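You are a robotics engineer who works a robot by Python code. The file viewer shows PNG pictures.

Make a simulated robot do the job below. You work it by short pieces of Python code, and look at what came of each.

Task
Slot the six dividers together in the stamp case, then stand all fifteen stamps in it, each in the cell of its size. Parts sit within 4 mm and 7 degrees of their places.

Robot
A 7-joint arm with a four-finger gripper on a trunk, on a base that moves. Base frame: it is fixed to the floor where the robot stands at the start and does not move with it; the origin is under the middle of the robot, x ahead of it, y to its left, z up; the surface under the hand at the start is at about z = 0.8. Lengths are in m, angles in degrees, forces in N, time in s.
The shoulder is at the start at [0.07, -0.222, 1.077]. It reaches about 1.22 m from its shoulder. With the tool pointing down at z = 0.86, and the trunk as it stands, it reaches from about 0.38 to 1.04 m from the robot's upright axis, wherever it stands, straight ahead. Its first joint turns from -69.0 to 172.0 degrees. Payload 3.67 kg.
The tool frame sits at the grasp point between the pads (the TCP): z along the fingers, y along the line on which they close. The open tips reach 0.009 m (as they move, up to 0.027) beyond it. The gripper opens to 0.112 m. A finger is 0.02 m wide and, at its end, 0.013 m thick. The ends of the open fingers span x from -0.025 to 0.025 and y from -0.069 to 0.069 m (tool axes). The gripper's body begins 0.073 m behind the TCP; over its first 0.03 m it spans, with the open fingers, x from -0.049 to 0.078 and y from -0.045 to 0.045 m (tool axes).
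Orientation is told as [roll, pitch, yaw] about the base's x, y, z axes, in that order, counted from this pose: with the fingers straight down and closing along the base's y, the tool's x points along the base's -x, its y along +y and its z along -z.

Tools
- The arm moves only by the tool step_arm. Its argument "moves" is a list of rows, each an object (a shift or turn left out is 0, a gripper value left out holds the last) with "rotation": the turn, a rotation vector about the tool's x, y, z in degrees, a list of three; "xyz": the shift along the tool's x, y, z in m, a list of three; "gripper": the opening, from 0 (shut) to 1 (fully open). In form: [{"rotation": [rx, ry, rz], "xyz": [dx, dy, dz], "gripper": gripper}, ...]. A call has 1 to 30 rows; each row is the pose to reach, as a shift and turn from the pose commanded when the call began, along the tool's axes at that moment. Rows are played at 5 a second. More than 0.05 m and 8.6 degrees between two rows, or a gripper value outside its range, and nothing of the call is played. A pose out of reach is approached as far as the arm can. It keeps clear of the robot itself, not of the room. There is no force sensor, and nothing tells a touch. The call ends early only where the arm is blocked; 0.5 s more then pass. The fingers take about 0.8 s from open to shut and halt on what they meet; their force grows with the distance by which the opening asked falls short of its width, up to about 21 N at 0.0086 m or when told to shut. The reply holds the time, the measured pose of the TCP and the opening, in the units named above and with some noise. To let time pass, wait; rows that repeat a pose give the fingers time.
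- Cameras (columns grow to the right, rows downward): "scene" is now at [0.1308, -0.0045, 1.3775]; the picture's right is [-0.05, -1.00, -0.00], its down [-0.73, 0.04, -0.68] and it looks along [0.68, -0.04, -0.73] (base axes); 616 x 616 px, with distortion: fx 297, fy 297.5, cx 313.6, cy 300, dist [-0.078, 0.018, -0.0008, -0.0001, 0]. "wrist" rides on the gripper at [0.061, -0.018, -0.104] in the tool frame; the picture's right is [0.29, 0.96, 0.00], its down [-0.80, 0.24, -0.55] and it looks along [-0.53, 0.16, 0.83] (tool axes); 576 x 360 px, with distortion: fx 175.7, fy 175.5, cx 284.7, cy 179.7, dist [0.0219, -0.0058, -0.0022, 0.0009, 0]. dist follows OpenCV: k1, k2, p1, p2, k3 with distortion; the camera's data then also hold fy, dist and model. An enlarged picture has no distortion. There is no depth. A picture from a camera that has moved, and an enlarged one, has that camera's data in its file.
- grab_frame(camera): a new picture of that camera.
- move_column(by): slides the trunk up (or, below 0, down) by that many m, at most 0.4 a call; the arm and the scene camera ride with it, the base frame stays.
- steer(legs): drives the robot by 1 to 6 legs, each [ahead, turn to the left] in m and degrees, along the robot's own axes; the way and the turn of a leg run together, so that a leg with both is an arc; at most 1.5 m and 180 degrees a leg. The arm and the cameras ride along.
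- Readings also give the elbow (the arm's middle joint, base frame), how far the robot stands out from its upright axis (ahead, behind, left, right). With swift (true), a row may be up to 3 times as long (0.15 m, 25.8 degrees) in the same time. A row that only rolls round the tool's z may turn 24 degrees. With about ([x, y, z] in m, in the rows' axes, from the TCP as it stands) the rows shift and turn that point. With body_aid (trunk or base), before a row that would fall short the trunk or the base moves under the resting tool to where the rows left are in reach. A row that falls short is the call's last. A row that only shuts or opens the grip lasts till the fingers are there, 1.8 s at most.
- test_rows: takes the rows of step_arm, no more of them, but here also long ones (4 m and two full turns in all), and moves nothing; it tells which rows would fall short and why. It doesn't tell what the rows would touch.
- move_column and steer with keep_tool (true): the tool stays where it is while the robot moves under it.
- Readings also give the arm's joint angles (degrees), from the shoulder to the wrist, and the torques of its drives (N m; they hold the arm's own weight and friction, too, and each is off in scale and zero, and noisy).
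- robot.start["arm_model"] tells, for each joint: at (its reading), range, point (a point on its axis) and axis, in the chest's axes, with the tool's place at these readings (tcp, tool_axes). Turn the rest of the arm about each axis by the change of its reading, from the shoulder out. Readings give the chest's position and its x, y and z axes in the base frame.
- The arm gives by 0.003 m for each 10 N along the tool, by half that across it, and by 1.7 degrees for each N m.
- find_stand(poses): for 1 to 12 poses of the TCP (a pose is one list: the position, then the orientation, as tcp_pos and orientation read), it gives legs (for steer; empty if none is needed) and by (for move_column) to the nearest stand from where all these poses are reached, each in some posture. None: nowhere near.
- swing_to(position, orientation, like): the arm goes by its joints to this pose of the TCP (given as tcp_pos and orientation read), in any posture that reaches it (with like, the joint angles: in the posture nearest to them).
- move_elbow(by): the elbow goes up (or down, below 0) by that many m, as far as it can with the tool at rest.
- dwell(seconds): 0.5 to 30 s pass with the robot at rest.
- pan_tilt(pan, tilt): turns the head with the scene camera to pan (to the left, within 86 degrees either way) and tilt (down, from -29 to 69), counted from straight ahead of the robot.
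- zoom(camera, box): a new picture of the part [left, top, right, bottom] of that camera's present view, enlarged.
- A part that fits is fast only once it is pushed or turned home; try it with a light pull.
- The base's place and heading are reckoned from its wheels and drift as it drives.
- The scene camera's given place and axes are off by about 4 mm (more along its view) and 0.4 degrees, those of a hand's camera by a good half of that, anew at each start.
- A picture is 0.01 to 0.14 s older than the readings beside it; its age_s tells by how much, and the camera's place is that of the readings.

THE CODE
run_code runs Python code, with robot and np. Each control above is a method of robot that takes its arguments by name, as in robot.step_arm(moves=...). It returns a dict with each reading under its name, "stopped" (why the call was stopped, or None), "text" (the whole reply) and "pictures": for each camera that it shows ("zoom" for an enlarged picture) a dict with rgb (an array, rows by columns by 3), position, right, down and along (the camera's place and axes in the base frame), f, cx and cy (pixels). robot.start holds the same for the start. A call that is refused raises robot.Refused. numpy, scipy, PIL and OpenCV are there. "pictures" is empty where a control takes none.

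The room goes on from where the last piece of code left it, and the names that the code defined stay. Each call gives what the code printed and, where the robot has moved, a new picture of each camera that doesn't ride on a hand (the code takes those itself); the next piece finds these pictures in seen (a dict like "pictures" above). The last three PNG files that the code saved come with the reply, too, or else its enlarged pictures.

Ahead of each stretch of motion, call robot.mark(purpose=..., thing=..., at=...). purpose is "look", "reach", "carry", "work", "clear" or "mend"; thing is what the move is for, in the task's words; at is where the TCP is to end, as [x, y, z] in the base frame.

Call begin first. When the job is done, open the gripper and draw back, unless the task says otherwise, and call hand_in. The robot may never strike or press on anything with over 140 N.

Request:
begin()

```text
The code runs in /workdir/runs/start0.
time_s: 0.0
tcp_pos: [0.5968, 0.0555, 1.0624]
orientation: [0.0, 0.0, 0.0]
gripper_width: 0.1122
joint angles: [159.5, -1.6, 32.3, 110.6, -12.2, -51.7, 38.7]
joint torques: [27.35, 11.37, 5.32, -15.93, 0.21, 0.06, 0.17]
elbow: [0.2823, -0.1892, 1.5531]
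trunk travel left (down, up): [-0.525, 0.315]
robot x, y, heading: [0.0012, -0.0014, 0.1]
stands out: [0.667, 0.28, 0.3, 0.3]
chest position: [0.0006, -0.0003, 1.0771]
chest axes: [[1.0, 0.0, -0.0001], [0.0, 1.0, 0.0002], [0.0001, -0.0002, 1.0]]
head pan, tilt: [-3.0, 46.8]
at 0 s; pictures: scene
```

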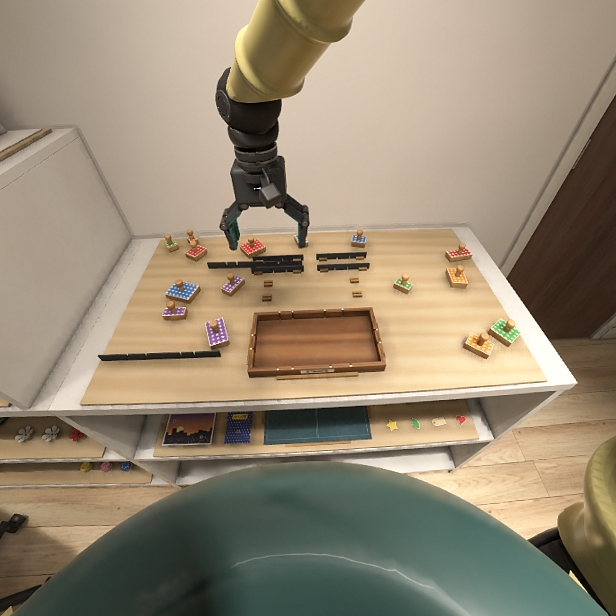

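```python
import json
print({k:(v if k!='pictures' else list(v)) for k,v in robot.start.items()})
from PIL import Image
def sv(p,name):
    Image.fromarray(p['rgb']).save(name)
r=robot.zoom(camera='scene',box=[230,240,400,410])
p=r['pictures']['zoom']; print({k:(v if k!='rgb' else v.shape) for k,v in p.items()})
sv(p,'z1.png')
r=robot.zoom(camera='scene',box=[90,210,280,400]); sv(r['pictures']['zoom'],'z2.png')
r=robot.zoom(camera='scene',box=[340,200,540,400]); sv(r['pictures']['zoom'],'z3.png')
```

```text
{'stopped': None, 'text': 'time_s: 0.0\ntcp_pos: [0.5968, 0.0555, 1.0624]\norientation: [0.0, 0.0, 0.0]\ngripper_width: 0.1122\njoint angles: [159.5, -1.6, 32.3, 110.6, -12.2, -51.7, 38.7]\njoint torques: [27.35, 11.37, 5.32, -15.93, 0.21, 0.06, 0.17]\nelbow: [0.2823, -0.1892, 1.5531]\ntrunk travel left (down, up): [-0.525, 0.315]\nrobot x, y, heading: [0.0012, -0.0014, 0.1]\nstands out: [0.667, 0.28, 0.3, 0.3]\nchest position: [0.0006, -0.0003, 1.0771]\nchest axes: [[1.0, 0.0, -0.0001], [0.0, 1.0, 0.0002], [0.0001, -0.0002, 1.0]]\nhead pan, tilt: [-3.0, 46.8]', 'time_s': 0.0, 'tcp_pos': [0.5968, 0.0555, 1.0624], 'orientation': [0.0, 0.0, 0.0], 'gripper_width': 0.1122, 'joint angles': [159.5, -1.6, 32.3, 110.6, -12.2, -51.7, 38.7], 'joint torques': [27.35, 11.37, 5.32, -15.93, 0.21, 0.06, 0.17], 'elbow': [0.2823, -0.1892, 1.5531], 'trunk travel left (down, up)': [-0.525, 0.315], 'robot x, y, heading': [0.0012, -0.0014, 0.1], 'stands out': [0.667, 0.28, 0.3, 0.3], 'chest position': [0.0006, -0.0003, 1.0771], 'chest axes': [[1.0, 0.0, -0.0001], [0.0, 1.0, 0.0002], [0.0001, -0.0002, 1.0]], 'head pan, tilt': [-3.0, 46.8], 'pictures': ['scene', 'wrist'], 'arm_model': {'at': [159.49, -1.57, 32.33, 110.57, -12.18, -51.74, 38.66], 'range': [[-66.0, 170.0], [-23.0, 147.0], [-147.0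, 147.0], [2.0, 144.0], [-164.0, 164.0], [-115.0, 115.0], [-172.0, 172.0]], 'point': [[0.0698, -0.136, 0.0001], [0.0698, -0.2213, 0.0001], [0.1245, -0.217, 0.1462], [0.2807, -0.1874, 0.4757], [0.3969, -0.1042, 0.4087], [0.5971, 0.056, 0.2066], [0.5971, 0.056, 0.1516]], 'axis': [[0.0, -1.0, 0.0002], [0.9366, -0.0001, -0.3503], [0.3501, 0.0276, 0.9363], [-0.5091, 0.8447, 0.1655], [0.6132, 0.4908, -0.619], [0.6251, -0.7806, 0.0003], [0.0004, 0.0, -1.0]], 'slides': [False, False, False, False, False, False, False], 'tcp': [0.5972, 0.056, -0.0149], 'tool_axes': [[-1.0, -0.0006, -0.0004], [-0.0006, 1.0, 0.0], [0.0004, 0.0, -1.0]]}}
{'position': array([ 0.1308, -0.0045,  1.3775]), 'right': array([-5.190e-02, -9.987e-01, -2.000e-04]), 'down': array([-0.7278,  0.0379, -0.6847]), 'along': array([ 0.6838, -0.0354, -0.7288]), 'f': 1057.1, 'cx': 302.8, 'cy': 216.4, 'age_s': 0.1, 'rgb': (616, 616, 3)}
at 0 s; pictures: z1.png, z2.png, z3.png
```

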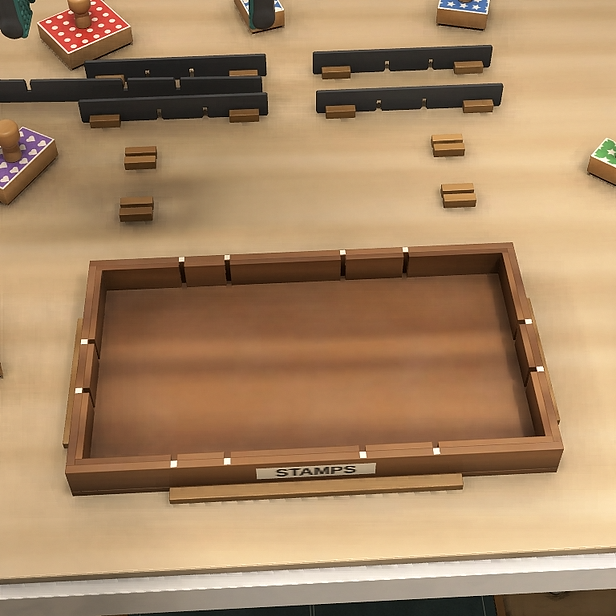

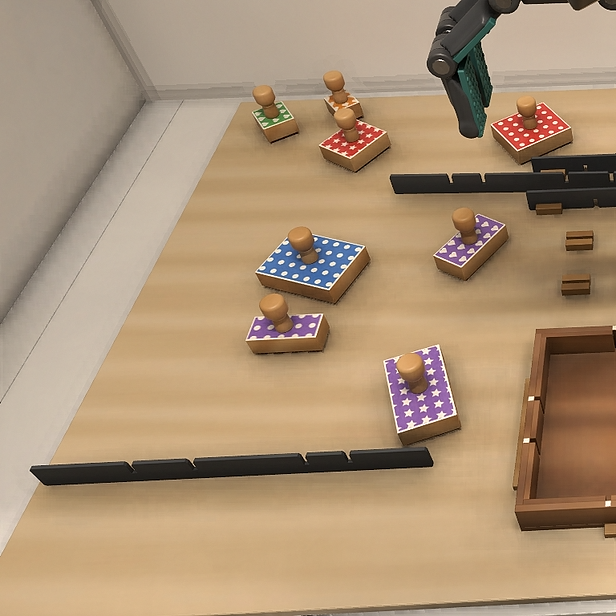

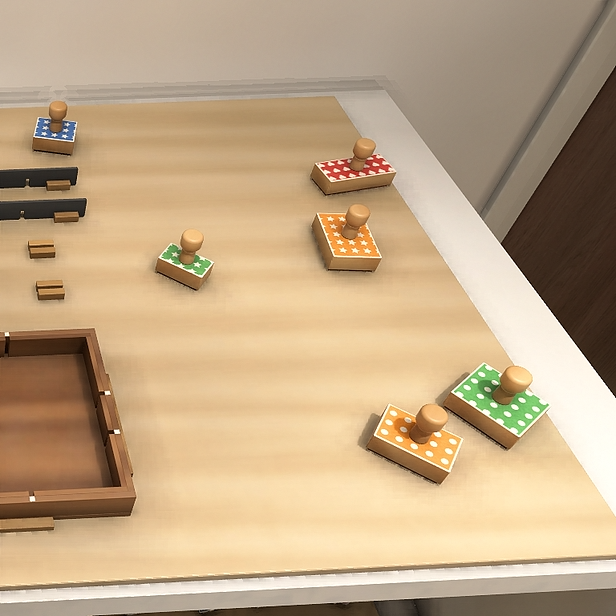

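```python
def zm(box,name=None,cam='scene'):
    p=robot.zoom(camera=cam,box=box)['pictures']['zoom']
    if name: sv(p,name)
    return p
Z={}
Z['a']=zm([200,210,310,320],'z1.png')
Z['b']=zm([285,210,395,320],'z2.png')
w=robot.grab_frame(camera='wrist')['pictures']['wrist']; sv(w,'z3.png')
print({k:(v if k!='rgb' else v.shape) for k,v in w.items()})
```

```text
{'position': array([0.5362, 0.0357, 1.166 ]), 'right': array([-2.892e-01,  9.572e-01, -1.000e-04]), 'down': array([0.797 , 0.2409, 0.5538]), 'along': array([ 0.5302,  0.1602, -0.8327]), 'f': 175.7, 'cx': 284.7, 'cy': 179.7, 'fy': 175.5, 'dist': array([ 0.0219, -0.0058, -0.0022,  0.0009,  0.    ]), 'model': 'radial', 'age_s': 0.086, 'rgb': (360, 576, 3)}
at 0 s; pictures: z1.png, z2.png, z3.png
```

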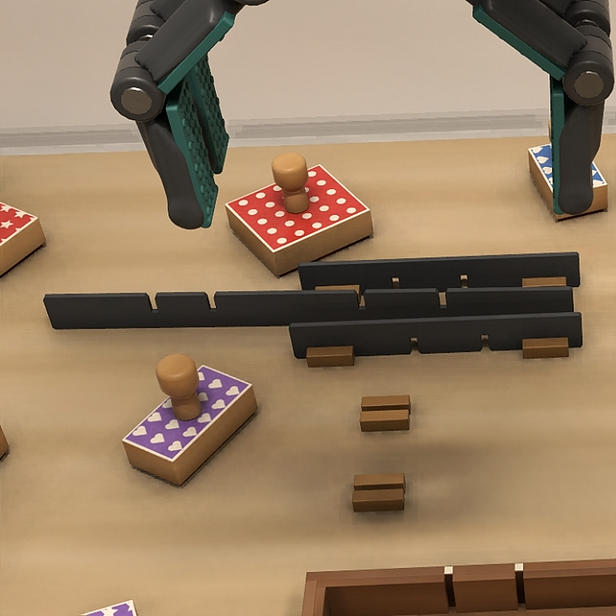

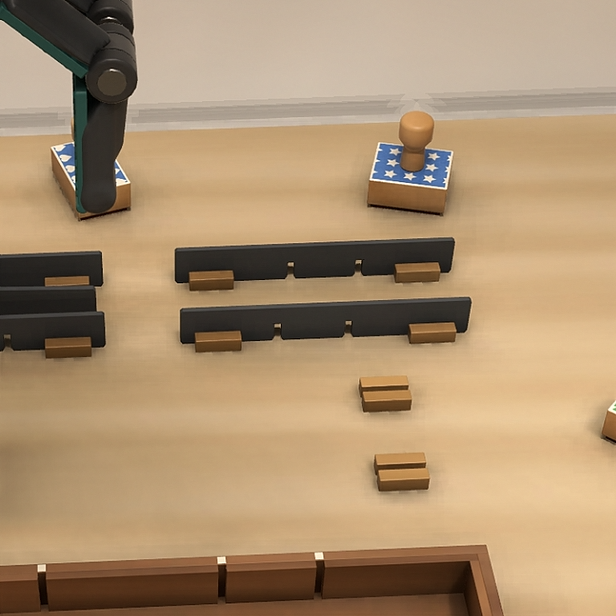

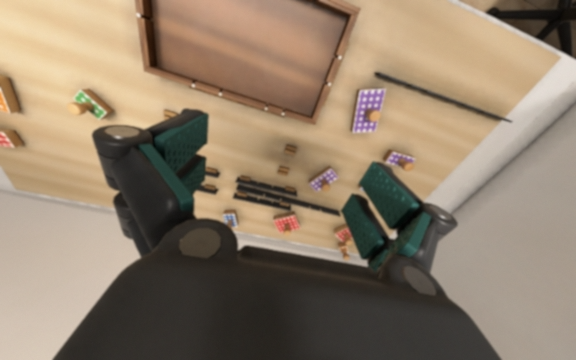

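```python
import cv2, pickle
from scipy.spatial.transform import Rotation as Rot
from scipy.optimize import least_squares
def ray(p,u,v):
    if 'dist' in p and p.get('dist') is not None and np.any(p['dist']):
        K=np.array([[p['f'],0,p['cx']],[0,p.get('fy',p['f']),p['cy']],[0,0,1.]])
        x,y=cv2.undistortPoints(np.array([[[u,v]]],float),K,np.array(p['dist'],float))[0,0]
    else:
        x=(u-p['cx'])/p['f']; y=(v-p['cy'])/p.get('fy',p['f'])
    d=x*np.array(p['right'])+y*np.array(p['down'])+np.array(p['along'])
    return np.array(p['position'],float),d/np.linalg.norm(d)
def onz(p,u,v,z):
    o,d=ray(p,u,v); return o+d*(z-o[2])/d[2]
def proj(p,X):
    X=np.atleast_2d(X)-np.array(p['position'])
    R=np.array([p['right'],p['down'],p['along']]); c=X@R.T
    x=c[:,0]/c[:,2]; y=c[:,1]/c[:,2]
    if 'dist' in p and p.get('dist') is not None:
        k1,k2,p1,p2,k3=p['dist']; r2=x*x+y*y; k=1+k1*r2+k2*r2**2+k3*r2**3
        x,y=x*k+2*p1*x*y+p2*(r2+2*x*x), y*k+p1*(r2+2*y*y)+2*p2*x*y
    return np.c_[x*p['f']+p['cx'],y*p.get('fy',p['f'])+p['cy']]
def tri(obs):
    A=np.zeros((3,3));b=np.zeros(3);rs=[]
    for p,u,v in obs:
        o,d=ray(p,u,v);M=np.eye(3)-np.outer(d,d);A+=M;b+=M@o;rs.append((o,M))
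    X=np.linalg.solve(A,b)
    return X,[float(np.linalg.norm(M@(X-o))) for o,M in rs]
np.set_printoptions(precision=4,suppress=True,linewidth=150)
W0=w
Z['w1']=zm([120,0,370,150],'z1.png','wrist')
Z['w2']=zm([190,130,370,250],'z2.png','wrist')
Z['w3']=zm([330,50,530,200],'z3.png','wrist')
for k in ['w1','w2','w3']: print({k:(v if k!='rgb' else v.shape) for k,v in Z[k].items()})
```

```text
{'position': array([0.5362, 0.0357, 1.166 ]), 'right': array([-0.2892,  0.9572, -0.0001]), 'down': array([0.797 , 0.2409, 0.5538]), 'along': array([ 0.5302,  0.1602, -0.8327]), 'f': 409.4, 'cx': 378.5, 'cy': 417.7, 'age_s': 0.086, 'rgb': (358, 576, 3)}
{'position': array([0.5362, 0.0357, 1.166 ]), 'right': array([-0.2892,  0.9572, -0.0001]), 'down': array([0.797 , 0.2409, 0.5538]), 'along': array([ 0.5302,  0.1602, -0.8327]), 'f': 525.0, 'cx': 302.1, 'cy': 148.1, 'age_s': 0.086, 'rgb': (358, 576, 3)}
{'position': array([0.5362, 0.0357, 1.166 ]), 'right': array([-0.2892,  0.9572, -0.0001]), 'down': array([0.797 , 0.2409, 0.5538]), 'along': array([ 0.5302,  0.1602, -0.8327]), 'f': 424.7, 'cx': -55.5, 'cy': 308.6, 'age_s': 0.086, 'rgb': (358, 576, 3)}
at 0 s; pictures: z1.png, z2.png, z3.png
```

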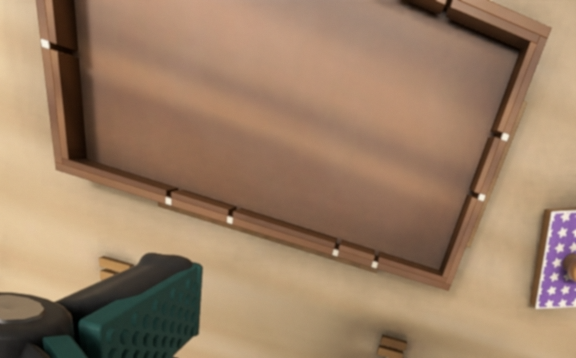

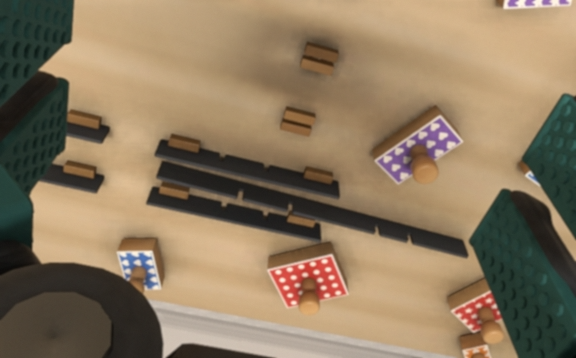

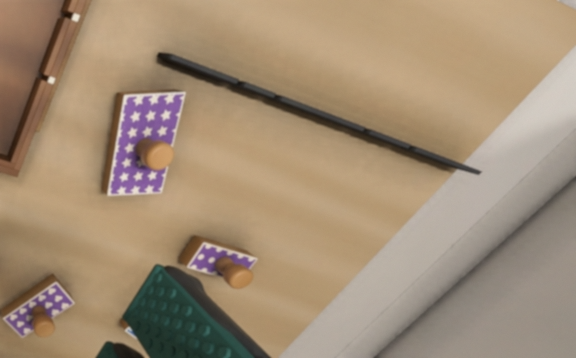

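```python
def mosaic(u0,v0,u1,v1,cam='scene',F=1800.,step=84,size=102,size_v=None,step_v=None):
    size_v=size_v or size; step_v=step_v or step
    tiles=[]
    for v in np.arange(v0,max(v1-size_v,v0)+step_v,step_v):
        for u in np.arange(u0,max(u1-size,u0)+step,step):
            tiles.append(zm([int(u),int(v),int(u+size),int(v+size_v)],cam=cam))
    xs=[];ys=[]
    for t in tiles:
        h,w=t['rgb'].shape[:2]
        xs+=[(0-t['cx'])/t['f'],(w-1-t['cx'])/t['f']];ys+=[(0-t['cy'])/t['f'],(h-1-t['cy'])/t['f']]
    cx=-min(xs)*F;cy=-min(ys)*F;W=int((max(xs)-min(xs))*F);H=int((max(ys)-min(ys))*F)
    acc=np.zeros((H,W,3),np.float32);wt=np.zeros((H,W),np.float32)
    for t in tiles:
        s=F/t['f'];M=np.array([[s,0,cx-s*t['cx']],[0,s,cy-s*t['cy']]])
        h,w=t['rgb'].shape[:2]
        m=np.minimum.outer(np.minimum(np.arange(h),np.arange(h)[::-1]),np.minimum(np.arange(w),np.arange(w)[::-1])).astype(np.float32)
        m=np.clip(m-2,0,30)
        mm=cv2.warpAffine(m,M,(W,H))
        acc+=cv2.warpAffine(t['rgb'].astype(np.float32),M,(W,H),flags=cv2.INTER_CUBIC)*mm[...,None];wt+=mm
    img=np.clip(acc/np.maximum(wt,1e-6)[...,None],0,255).astype(np.uint8)
    t=tiles[0]
    return dict(rgb=img,position=np.mean([t['position'] for t in tiles],0),right=t['right'],down=t['down'],along=t['along'],f=F,cx=cx,cy=cy)
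M0=mosaic(85,215,535,400)
print(M0['rgb'].shape,M0['cx'],M0['cy'])
def crop(p,u0,v0,u1,v1,s=1,name=None,grid=50,pts=None,gam=1.0):
    im=p['rgb'][max(v0,0):v1,max(u0,0):u1];u0=max(u0,0);v0=max(v0,0)
    im=cv2.resize(im,None,fx=s,fy=s,interpolation=cv2.INTER_CUBIC).copy()
    if gam!=1: im=(255*(im/255.)**gam).astype(np.uint8)
    if grid:
        for u in range((u0//grid+1)*grid,u1,grid):
            x=int((u-u0+.5)*s);cv2.line(im,(x,0),(x,8),(255,255,0),1);cv2.putText(im,str(u),(x-14,20),0,.35,(255,255,0),1)
        for v in range((v0//grid+1)*grid,v1,grid):
            y=int((v-v0+.5)*s);cv2.line(im,(0,y),(8,y),(255,255,0),1);cv2.putText(im,str(v),(10,y+4),0,.35,(255,255,0),1)
    if pts is not None:
        for u,v in pts: cv2.drawMarker(im,(int(round((u-u0+.5)*s-.5)),int(round((v-v0+.5)*s-.5))),(0,255,255),cv2.MARKER_CROSS,7,1)
    if name: Image.fromarray(im).save(name)
    return im
Image.fromarray(cv2.resize(M0['rgb'],None,fx=.5,fy=.5,interpolation=cv2.INTER_AREA)).save('z1.png')
```

```text
(1258, 3371, 3) 1459.2023597369878 574.0116614339719
at 0 s; pictures: z1.png
```

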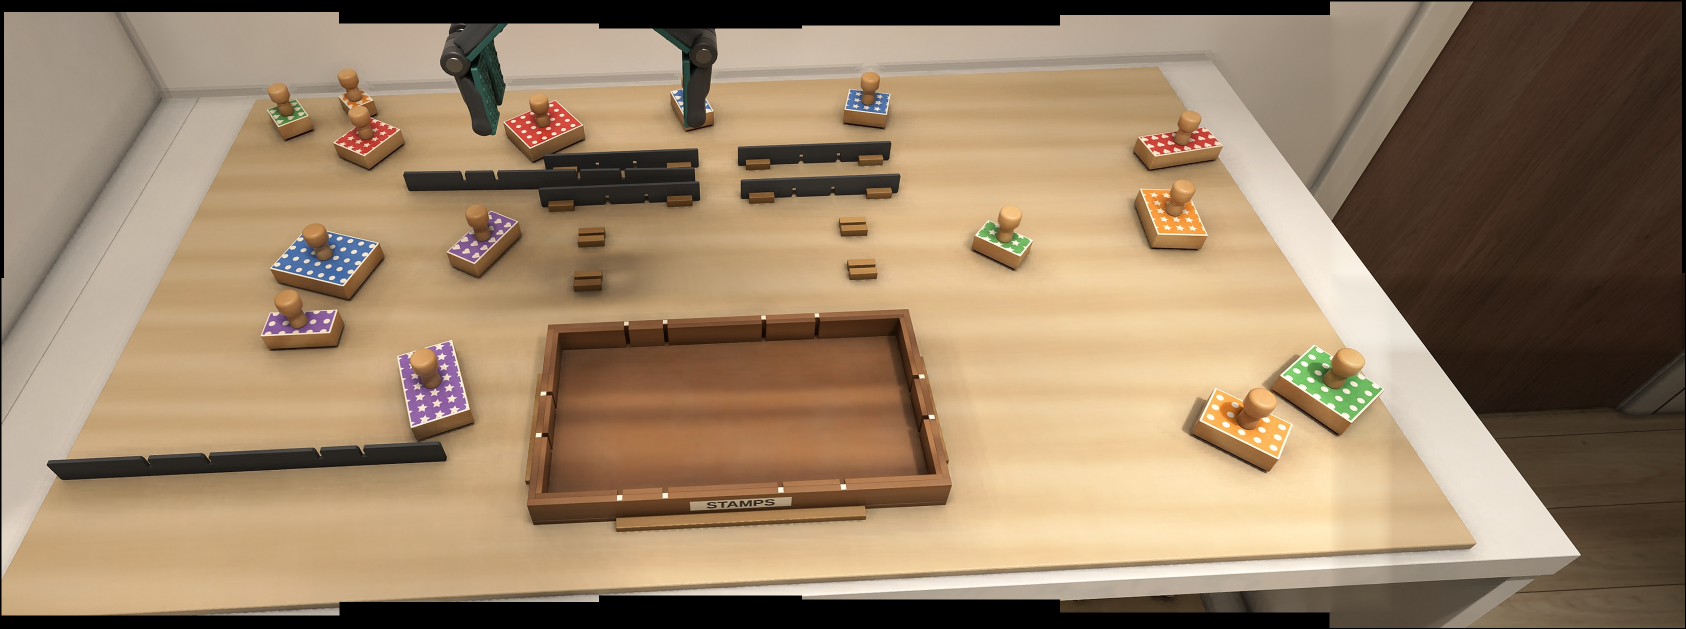

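```python
_=crop(M0,1030,590,1930,1080,1.8,'z1.png')
_=crop(M0,790,260,1430,440,2.6,'z2.png',gam=.6)
_=crop(M0,1440,250,1840,440,3.5,'z3.png',gam=.6)
```

```text
at 0 s; pictures: z1.png, z2.png, z3.png
```

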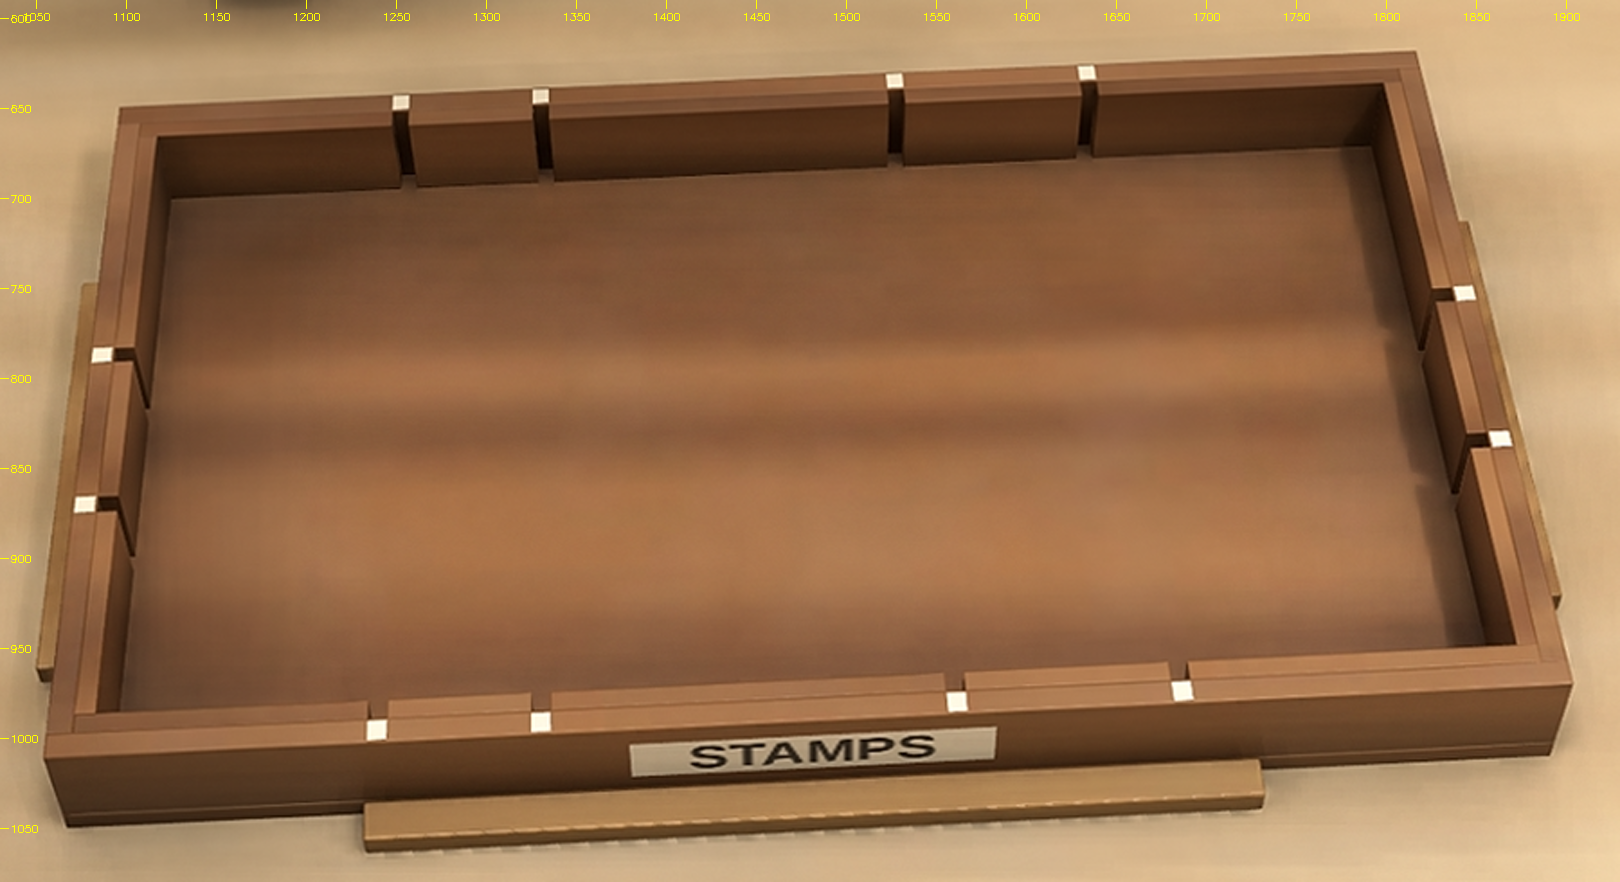

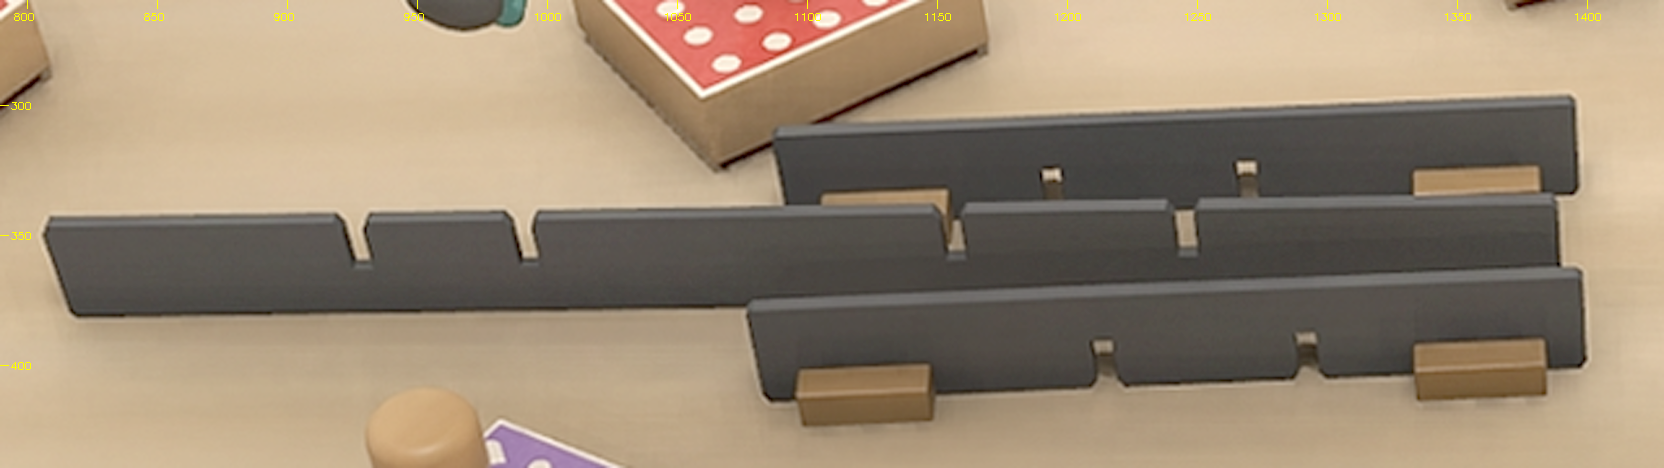

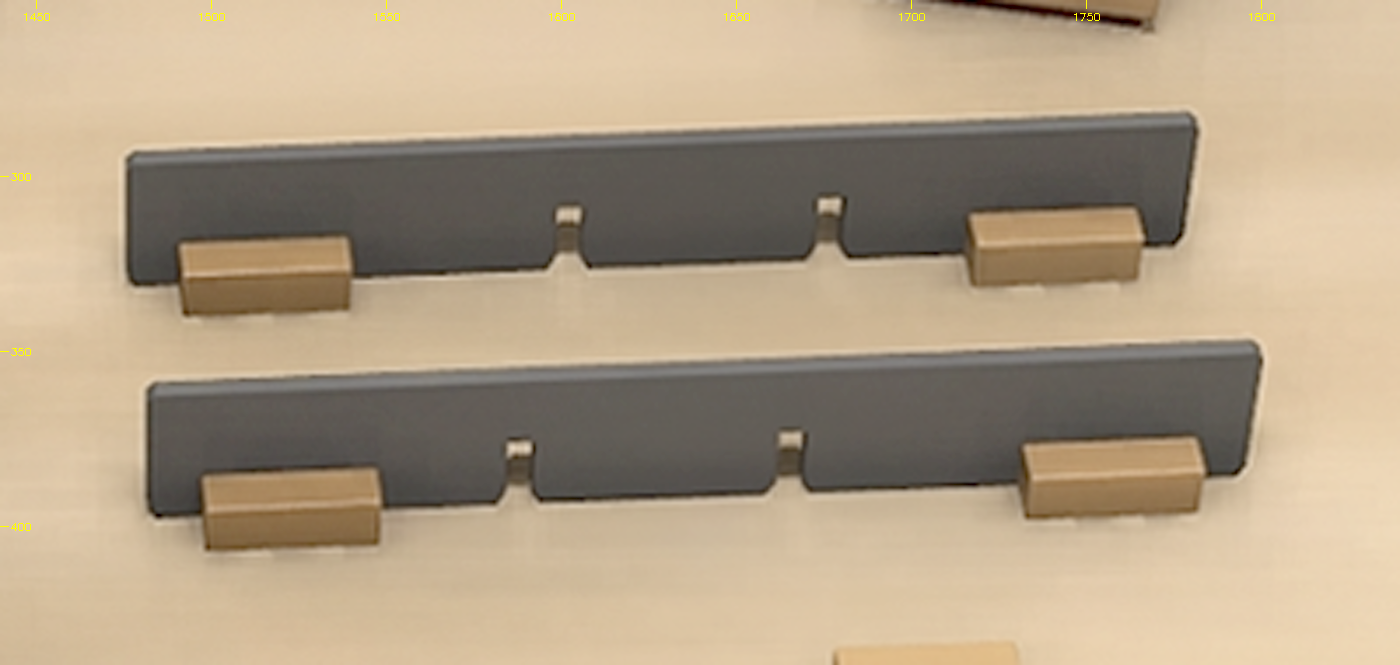

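```python
def wmosaic(u0,v0,u1,v1,F=1000.):
    return mosaic(u0,v0,u1,v1,cam='wrist',F=F,size=96,size_v=60,step=80,step_v=48)
MW0=wmosaic(40,0,520,250)
print(MW0['rgb'].shape)
Image.fromarray(cv2.resize(MW0['rgb'],None,fx=.55,fy=.55,interpolation=cv2.INTER_AREA)).save('z1.png')
def white(p,u,v,r=12):
    u=int(round(u));v=int(round(v))
    a=p['rgb'][v-r:v+r+1,u-r:u+r+1].astype(float)[...,2]
    t=(a.max()+np.median(a))/2
    m=np.clip((a-t)/(0.3*(a.max()-np.median(a)))+.5,0,1)
    n,l=cv2.connectedComponents((m>0.05).astype(np.uint8))
    yy,xx=np.mgrid[-r:r+1,-r:r+1]
    sc=a-0.8*(np.hypot(xx,yy))*3
    k=l.flat[np.argmax(sc)];m=m*(l==k)
    return u+(m*xx).sum()/m.sum(),v+(m*yy).sum()/m.sum()
mk={'F1':(401,102),'F2':(541,96),'F3':(894,80),'F4':(1087,72),'L1':(102,354),'L2':(85,504),'R1':(1464,293),'R2':(1500,438),'N1':(376,729),'N2':(540,721),'N3':(957,701),'N4':(1182,690)}
mk={k:white(M0,1030+u/1.8,590+v/1.8) for k,(u,v) in mk.items()}
for k,(u,v) in mk.items(): print(k,round(u,1),round(v,1),onz(M0,u,v,0.83))
```

```text
(1413, 2780, 3)
F1 1252.0 646.4 [0.6089 0.0542 0.83  ]
F2 1329.9 643.1 [0.6091 0.0229 0.83  ]
F3 1526.6 634.5 [ 0.6096 -0.0566  0.83  ]
F4 1633.4 630.0 [ 0.6097 -0.1     0.83  ]
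L1 1086.2 786.7 [0.5423 0.1145 0.83  ]
L2 1076.7 869.7 [0.5052 0.1146 0.83  ]
R1 1843.2 752.4 [ 0.5435 -0.1727  0.83  ]
R2 1863.2 833.4 [ 0.5061 -0.1726  0.83  ]
N1 1238.9 995.0 [0.451  0.0544 0.83  ]
N2 1329.9 990.7 [0.4511 0.0233 0.83  ]
N3 1561.2 979.4 [ 0.4513 -0.0563  0.83  ]
N4 1686.4 973.4 [ 0.4514 -0.0996  0.83  ]
at 0 s; pictures: z1.png
```

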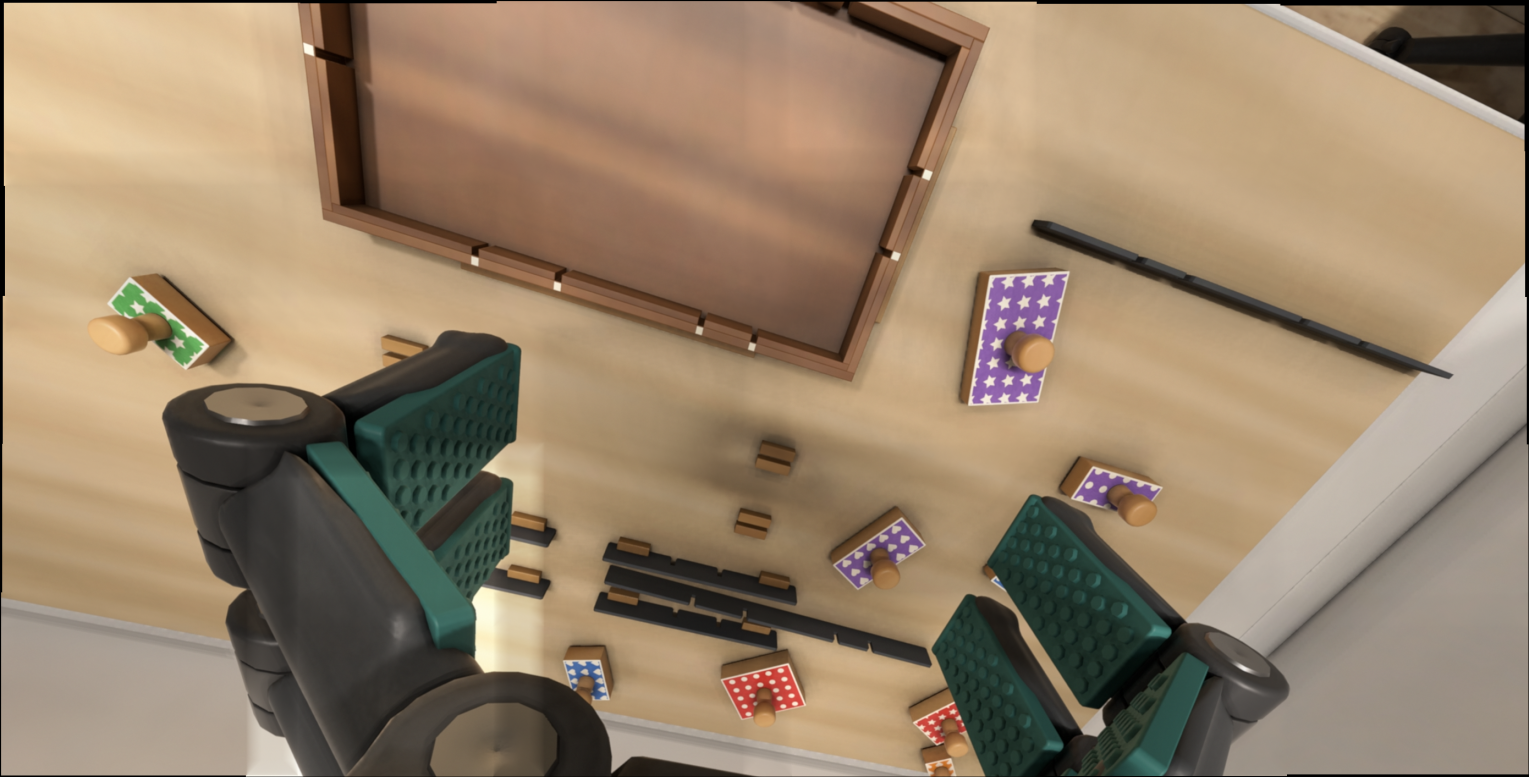

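```python
mw={'F1':(752,346),'F2':(699,330),'F3':(557,286),'F4':(475,261),'L1':(896,256),'L2':(927,175),'R1':(309,49)}
mw={k:white(MW0,u/.55,v/.55,14) for k,(u,v) in mw.items()}
for k in mw:
    X,e=tri([(M0,*mk[k]),(MW0,*mw[k])]);print(k,X,np.round(e,4),onz(MW0,*mw[k],0.83),onz(M0,*mk[k],0.83))
```

```text
F1 [0.6136 0.0552 0.8246] [0.0004 0.0004] [0.6124 0.0553 0.83  ] [0.6089 0.0542 0.83  ]
F2 [0.6137 0.0233 0.8247] [0.0001 0.0001] [0.6125 0.0236 0.83  ] [0.6091 0.0229 0.83  ]
F3 [ 0.6133 -0.0576  0.8261] [0.0007 0.0007] [ 0.6127 -0.0573  0.83  ] [ 0.6096 -0.0566  0.83  ]
F4 [ 0.6133 -0.1015  0.8267] [0.001 0.001] [ 0.613  -0.1013  0.83  ] [ 0.6097 -0.1     0.83  ]
L1 [0.5447 0.1161 0.8271] [0.0009 0.0009] [0.5447 0.1164 0.83  ] [0.5423 0.1145 0.83  ]
L2 [0.5067 0.1159 0.828 ] [0.0008 0.0008] [0.5069 0.1162 0.83  ] [0.5052 0.1146 0.83  ]
R1 [ 0.5451 -0.1742  0.8293] [0.0014 0.0014] [ 0.5456 -0.1754  0.83  ] [ 0.5435 -0.1727  0.83  ]
at 0 s; pictures: none, as the robot has not moved
```

```python
_=crop(M0,1220,620,1360,710,9,'z1.png',grid=10,gam=.6)
_=crop(M0,70,860,920,980,2,'z2.png',gam=.6)
_=crop(MW0,1550,280,1750,520,4,'z3.png',grid=20,gam=.6)
```

```text
at 0 s; pictures: z1.png, z2.png, z3.png
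```

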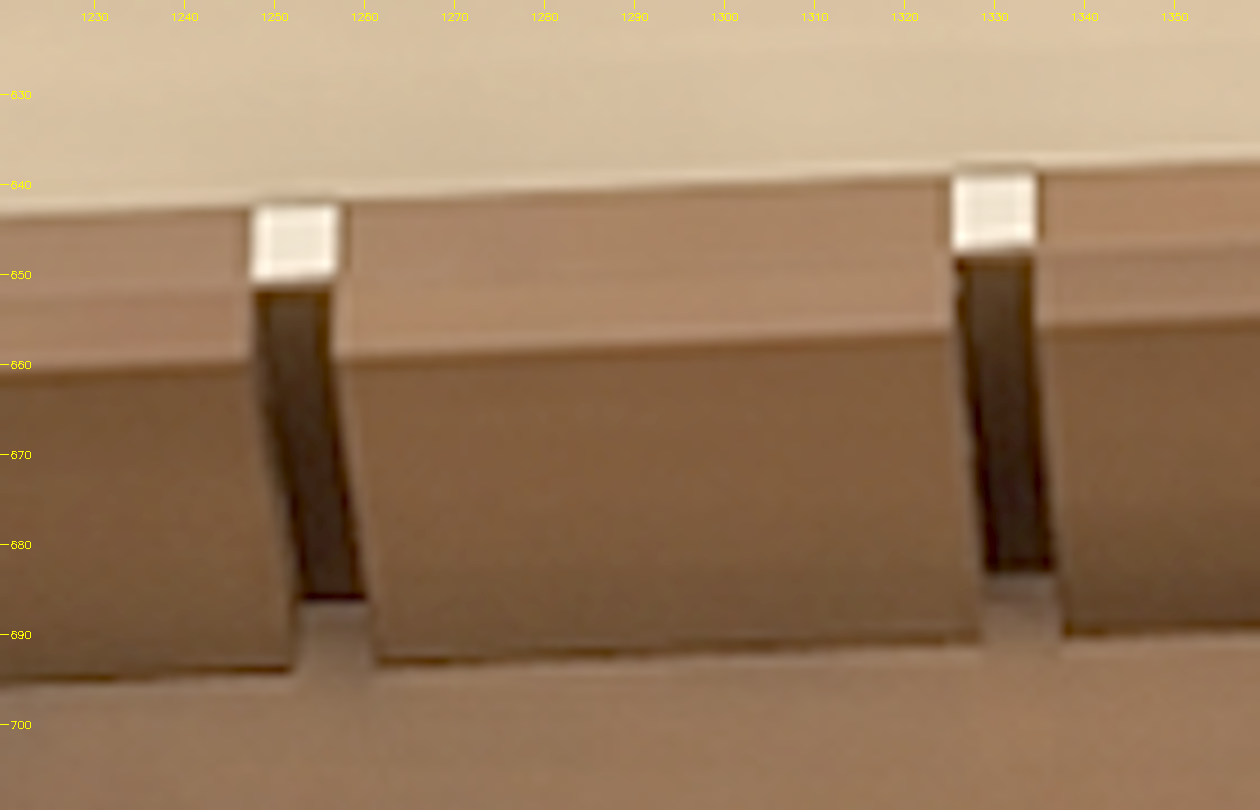

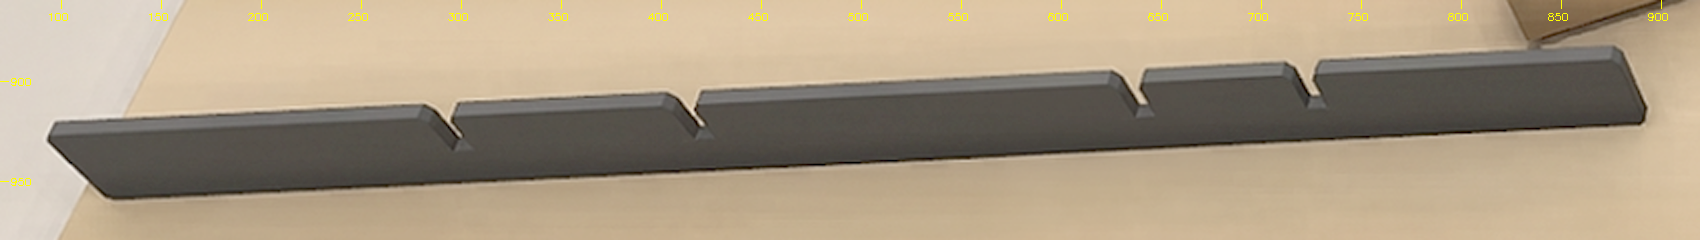

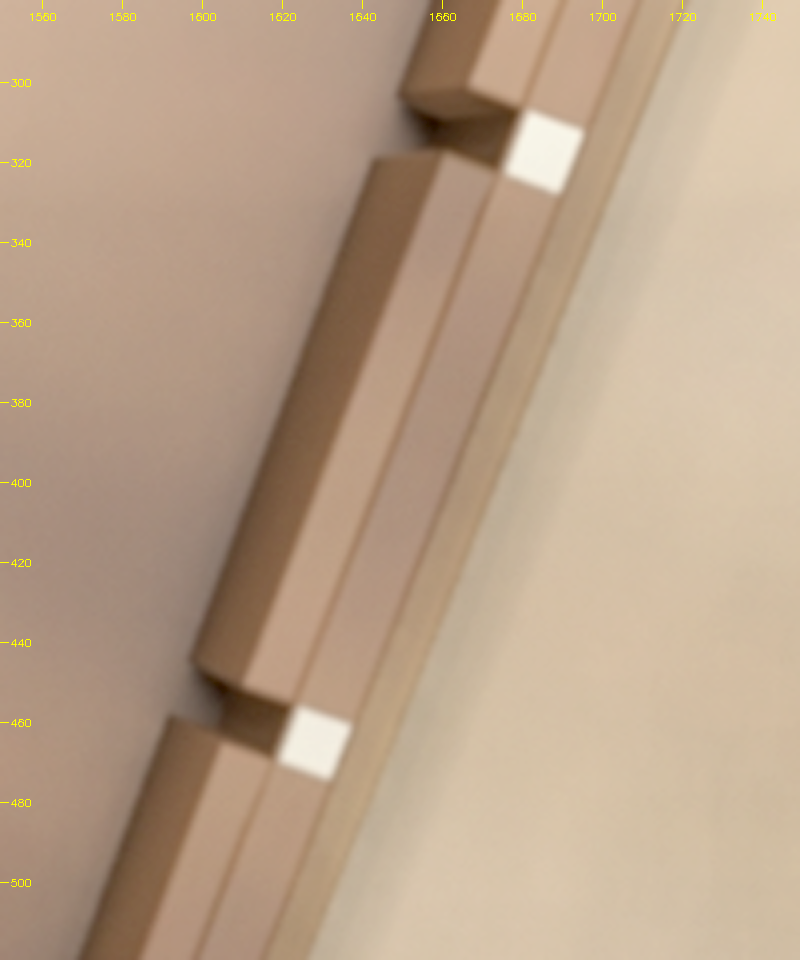

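```python
for i in range(4):
    r=robot.grab_frame(camera='wrist'); p=r['pictures']['wrist']
    print(r['time_s'],r['tcp_pos'],r['orientation'],r['gripper_width'],p['position'],p['along'],r['joint torques'])
print(r.keys())
def cp(u,v,u0,v0,s): return (u0+(u+.5)/s-.5, v0+(v+.5)/s-.5)
# near long divider
for nm,(u,v),z in [('Ltop',(57,121),.824),('Ltopn',(54,134),.824),('Rtop',(1614,46),.824),('Rtopn',(1612,59),.824),('Lbot',(108,199),.8),('Rbot',(1641,124),.8)]:
    print(nm,onz(M0,*cp(u,v,70,860,2),z))
for nm,(u,v),z in [('Ltop',(52,215),.824),('Rtop',(1550,193),.824),('Lbot',(78,316),.8),
   ('S1 Lt',(779,127),.824),('S1 Rt',(1571,96),.824),('S2 Lt',(752,298),.824),('S2 Rt',(1578,267),.824),('S2 Lb',(768,401),.8),('S2 Rb',(1582,368),.8)]:
    print(nm,onz(M0,*cp(u,v,790,260,2.6),z))
_=crop(MW0,1060,940,1720,1240,2.5,'z1.png',gam=.6)
_=crop(MW0,1840,370,2680,720,2,'z2.png',gam=.6)
```

```text
Traceback (most recent call last):
  File "code9", line 4, in <module>
    print(r['time_s'],r['tcp_pos'],r['orientation'],r['gripper_width'],p['position'],p['along'],r['joint torques'])
          ~^^^^^^^^^^
KeyError: 'time_s'
at 0 s; pictures: none, as the robot has not moved
```

```python
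print(r.keys(), r['text'])
for i in range(3):
    r=robot.grab_frame(camera='wrist'); p=r['pictures']['wrist']
    print(p['position'],p['along'],p['right'])
def cp(u,v,u0,v0,s): return (u0+(u+.5)/s-.5, v0+(v+.5)/s-.5)
for nm,(u,v),z in [('Ltop',(57,121),.824),('Ltopn',(54,134),.824),('Rtop',(1614,46),.824),('Rtopn',(1612,59),.824),('Lbot',(108,199),.8),('Rbot',(1641,124),.8)]:
    print(nm,onz(M0,*cp(u,v,70,860,2),z))
for nm,(u,v),z in [('Ltop',(52,215),.824),('Rtop',(1550,193),.824),('Lbot',(78,316),.8),
   ('S1 Lt',(779,127),.824),('S1 Rt',(1571,96),.824),('S2 Lt',(752,298),.824),('S2 Rt',(1578,267),.824),('S2 Lb',(768,401),.8),('S2 Rb',(1582,368),.8)]:
    print(nm,onz(M0,*cp(u,v,790,260,2.6),z))
_=crop(MW0,1060,940,1720,1240,2.5,'z1.png',gam=.6)
_=crop(MW0,1840,370,2680,720,2,'z2.png',gam=.6)
```

```text
dict_keys(['stopped', 'text', 'taken', 'pictures']) taken
[0.5362 0.0357 1.166 ] [ 0.5302  0.1602 -0.8327] [-0.2892  0.9572 -0.0001]
[0.5362 0.0357 1.166 ] [ 0.5302  0.1602 -0.8327] [-0.2892  0.9572 -0.0001]
[0.5362 0.0357 1.166 ] [ 0.5302  0.1602 -0.8327] [-0.2892  0.9572 -0.0001]
Ltop [0.5059 0.4632 0.824 ]
Ltopn [0.5032 0.4625 0.824 ]
Rtop [0.5074 0.188  0.824 ]
Rtopn [0.5046 0.1879 0.824 ]
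Lbot [0.5046 0.4664 0.8   ]
Rbot [0.5061 0.1884 0.8   ]
Ltop [0.8187 0.2721 0.824 ]
Rtop [ 0.8107 -0.0043  0.824 ]
Lbot [0.8183 0.2734 0.8   ]
S1 Lt [0.8377 0.1403 0.824 ]
S1 Rt [ 0.8393 -0.009   0.824 ]
S2 Lt [0.7884 0.1408 0.824 ]
S2 Rt [ 0.7892 -0.0089  0.824 ]
S2 Lb [0.7874 0.1415 0.8   ]
S2 Rb [ 0.7887 -0.009   0.8   ]
at 0 s; pictures: z1.png, z2.png
```

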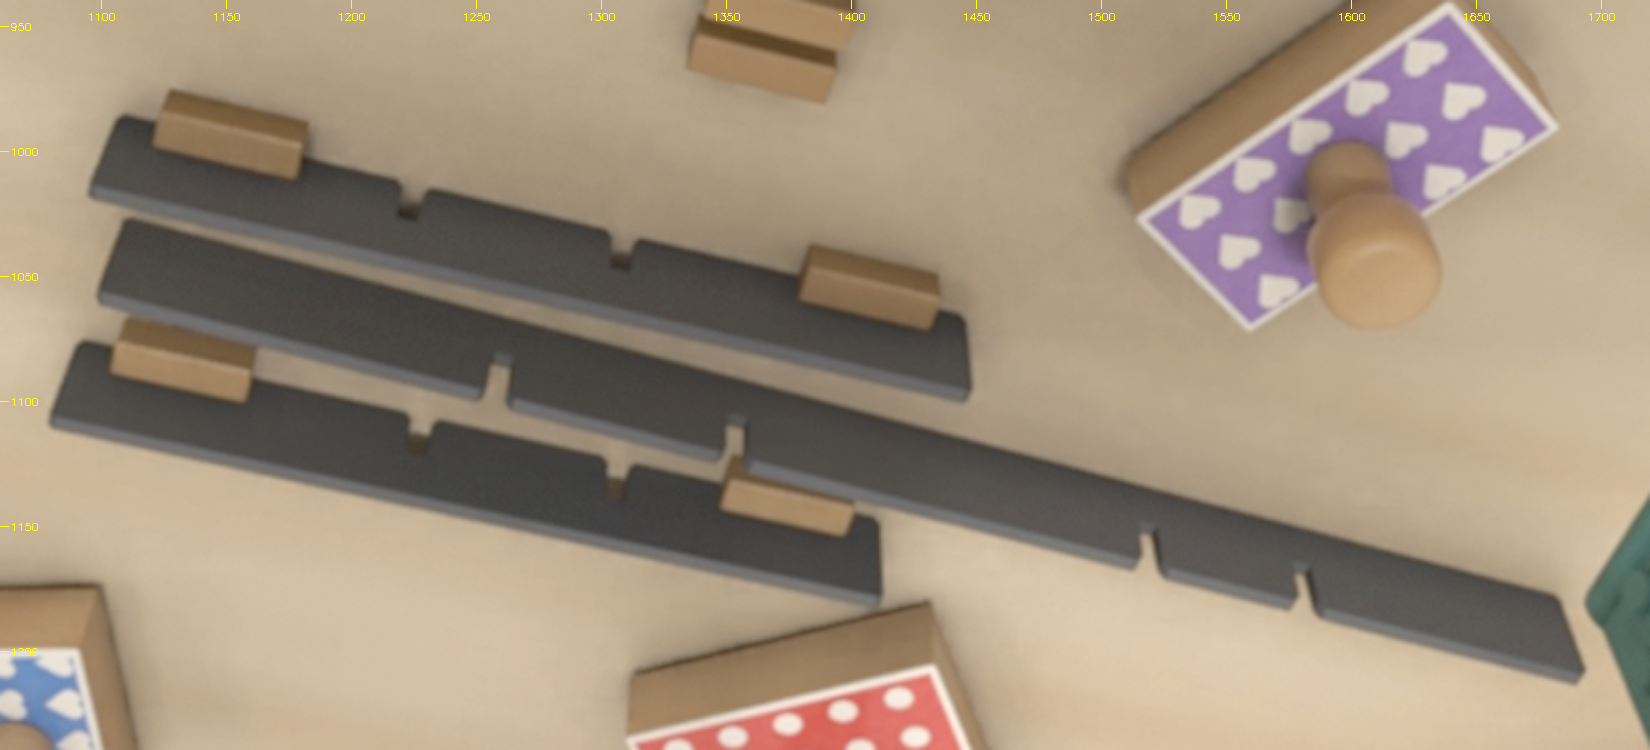

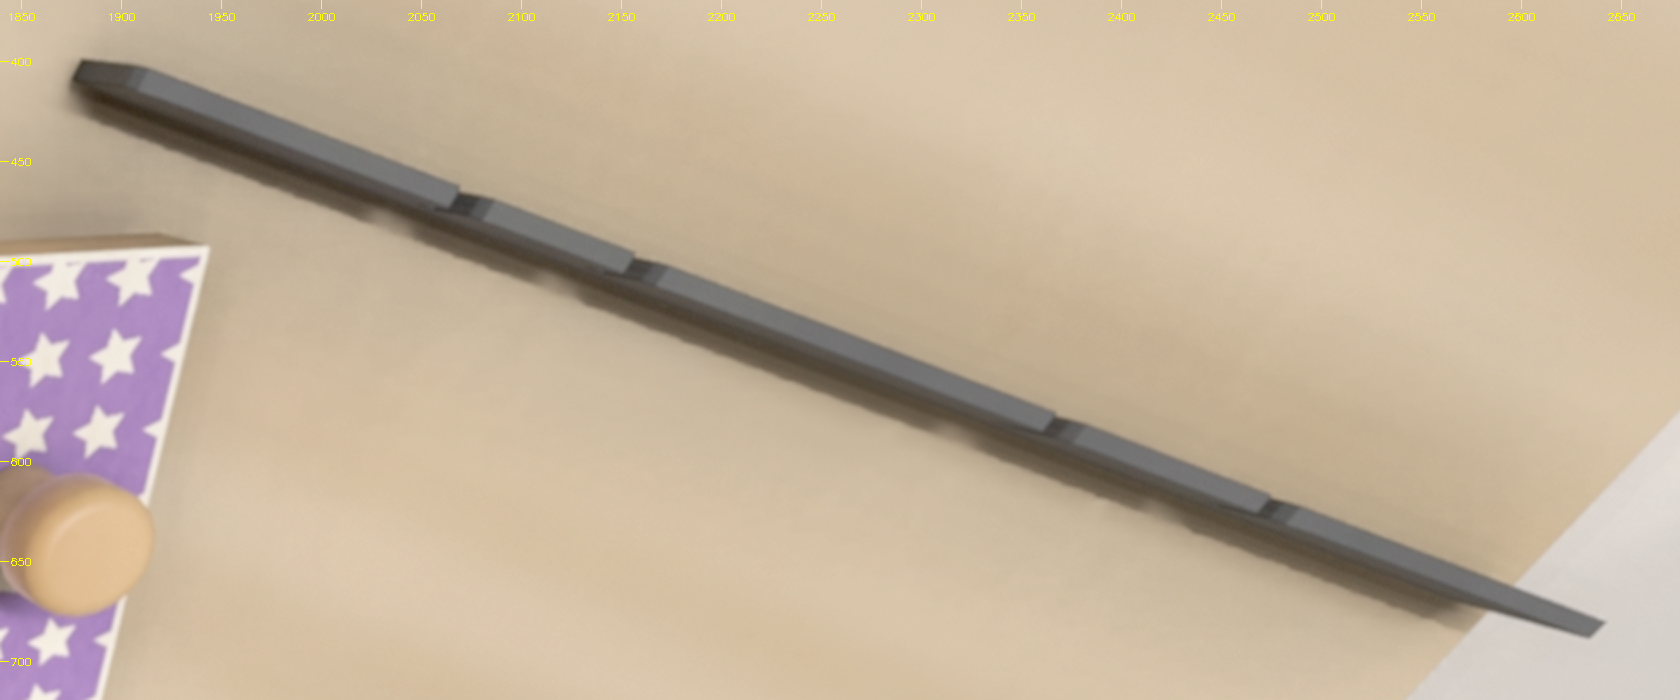

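```python
_=crop(M0,500,110,1200,350,2.4,'z1.png')
_=crop(M0,490,380,1090,900,2.2,'z2.png')
_=crop(M0,1900,190,2800,970,1.6,'z3.png')
```

```text
at 0 s; pictures: z1.png, z2.png, z3.png
```

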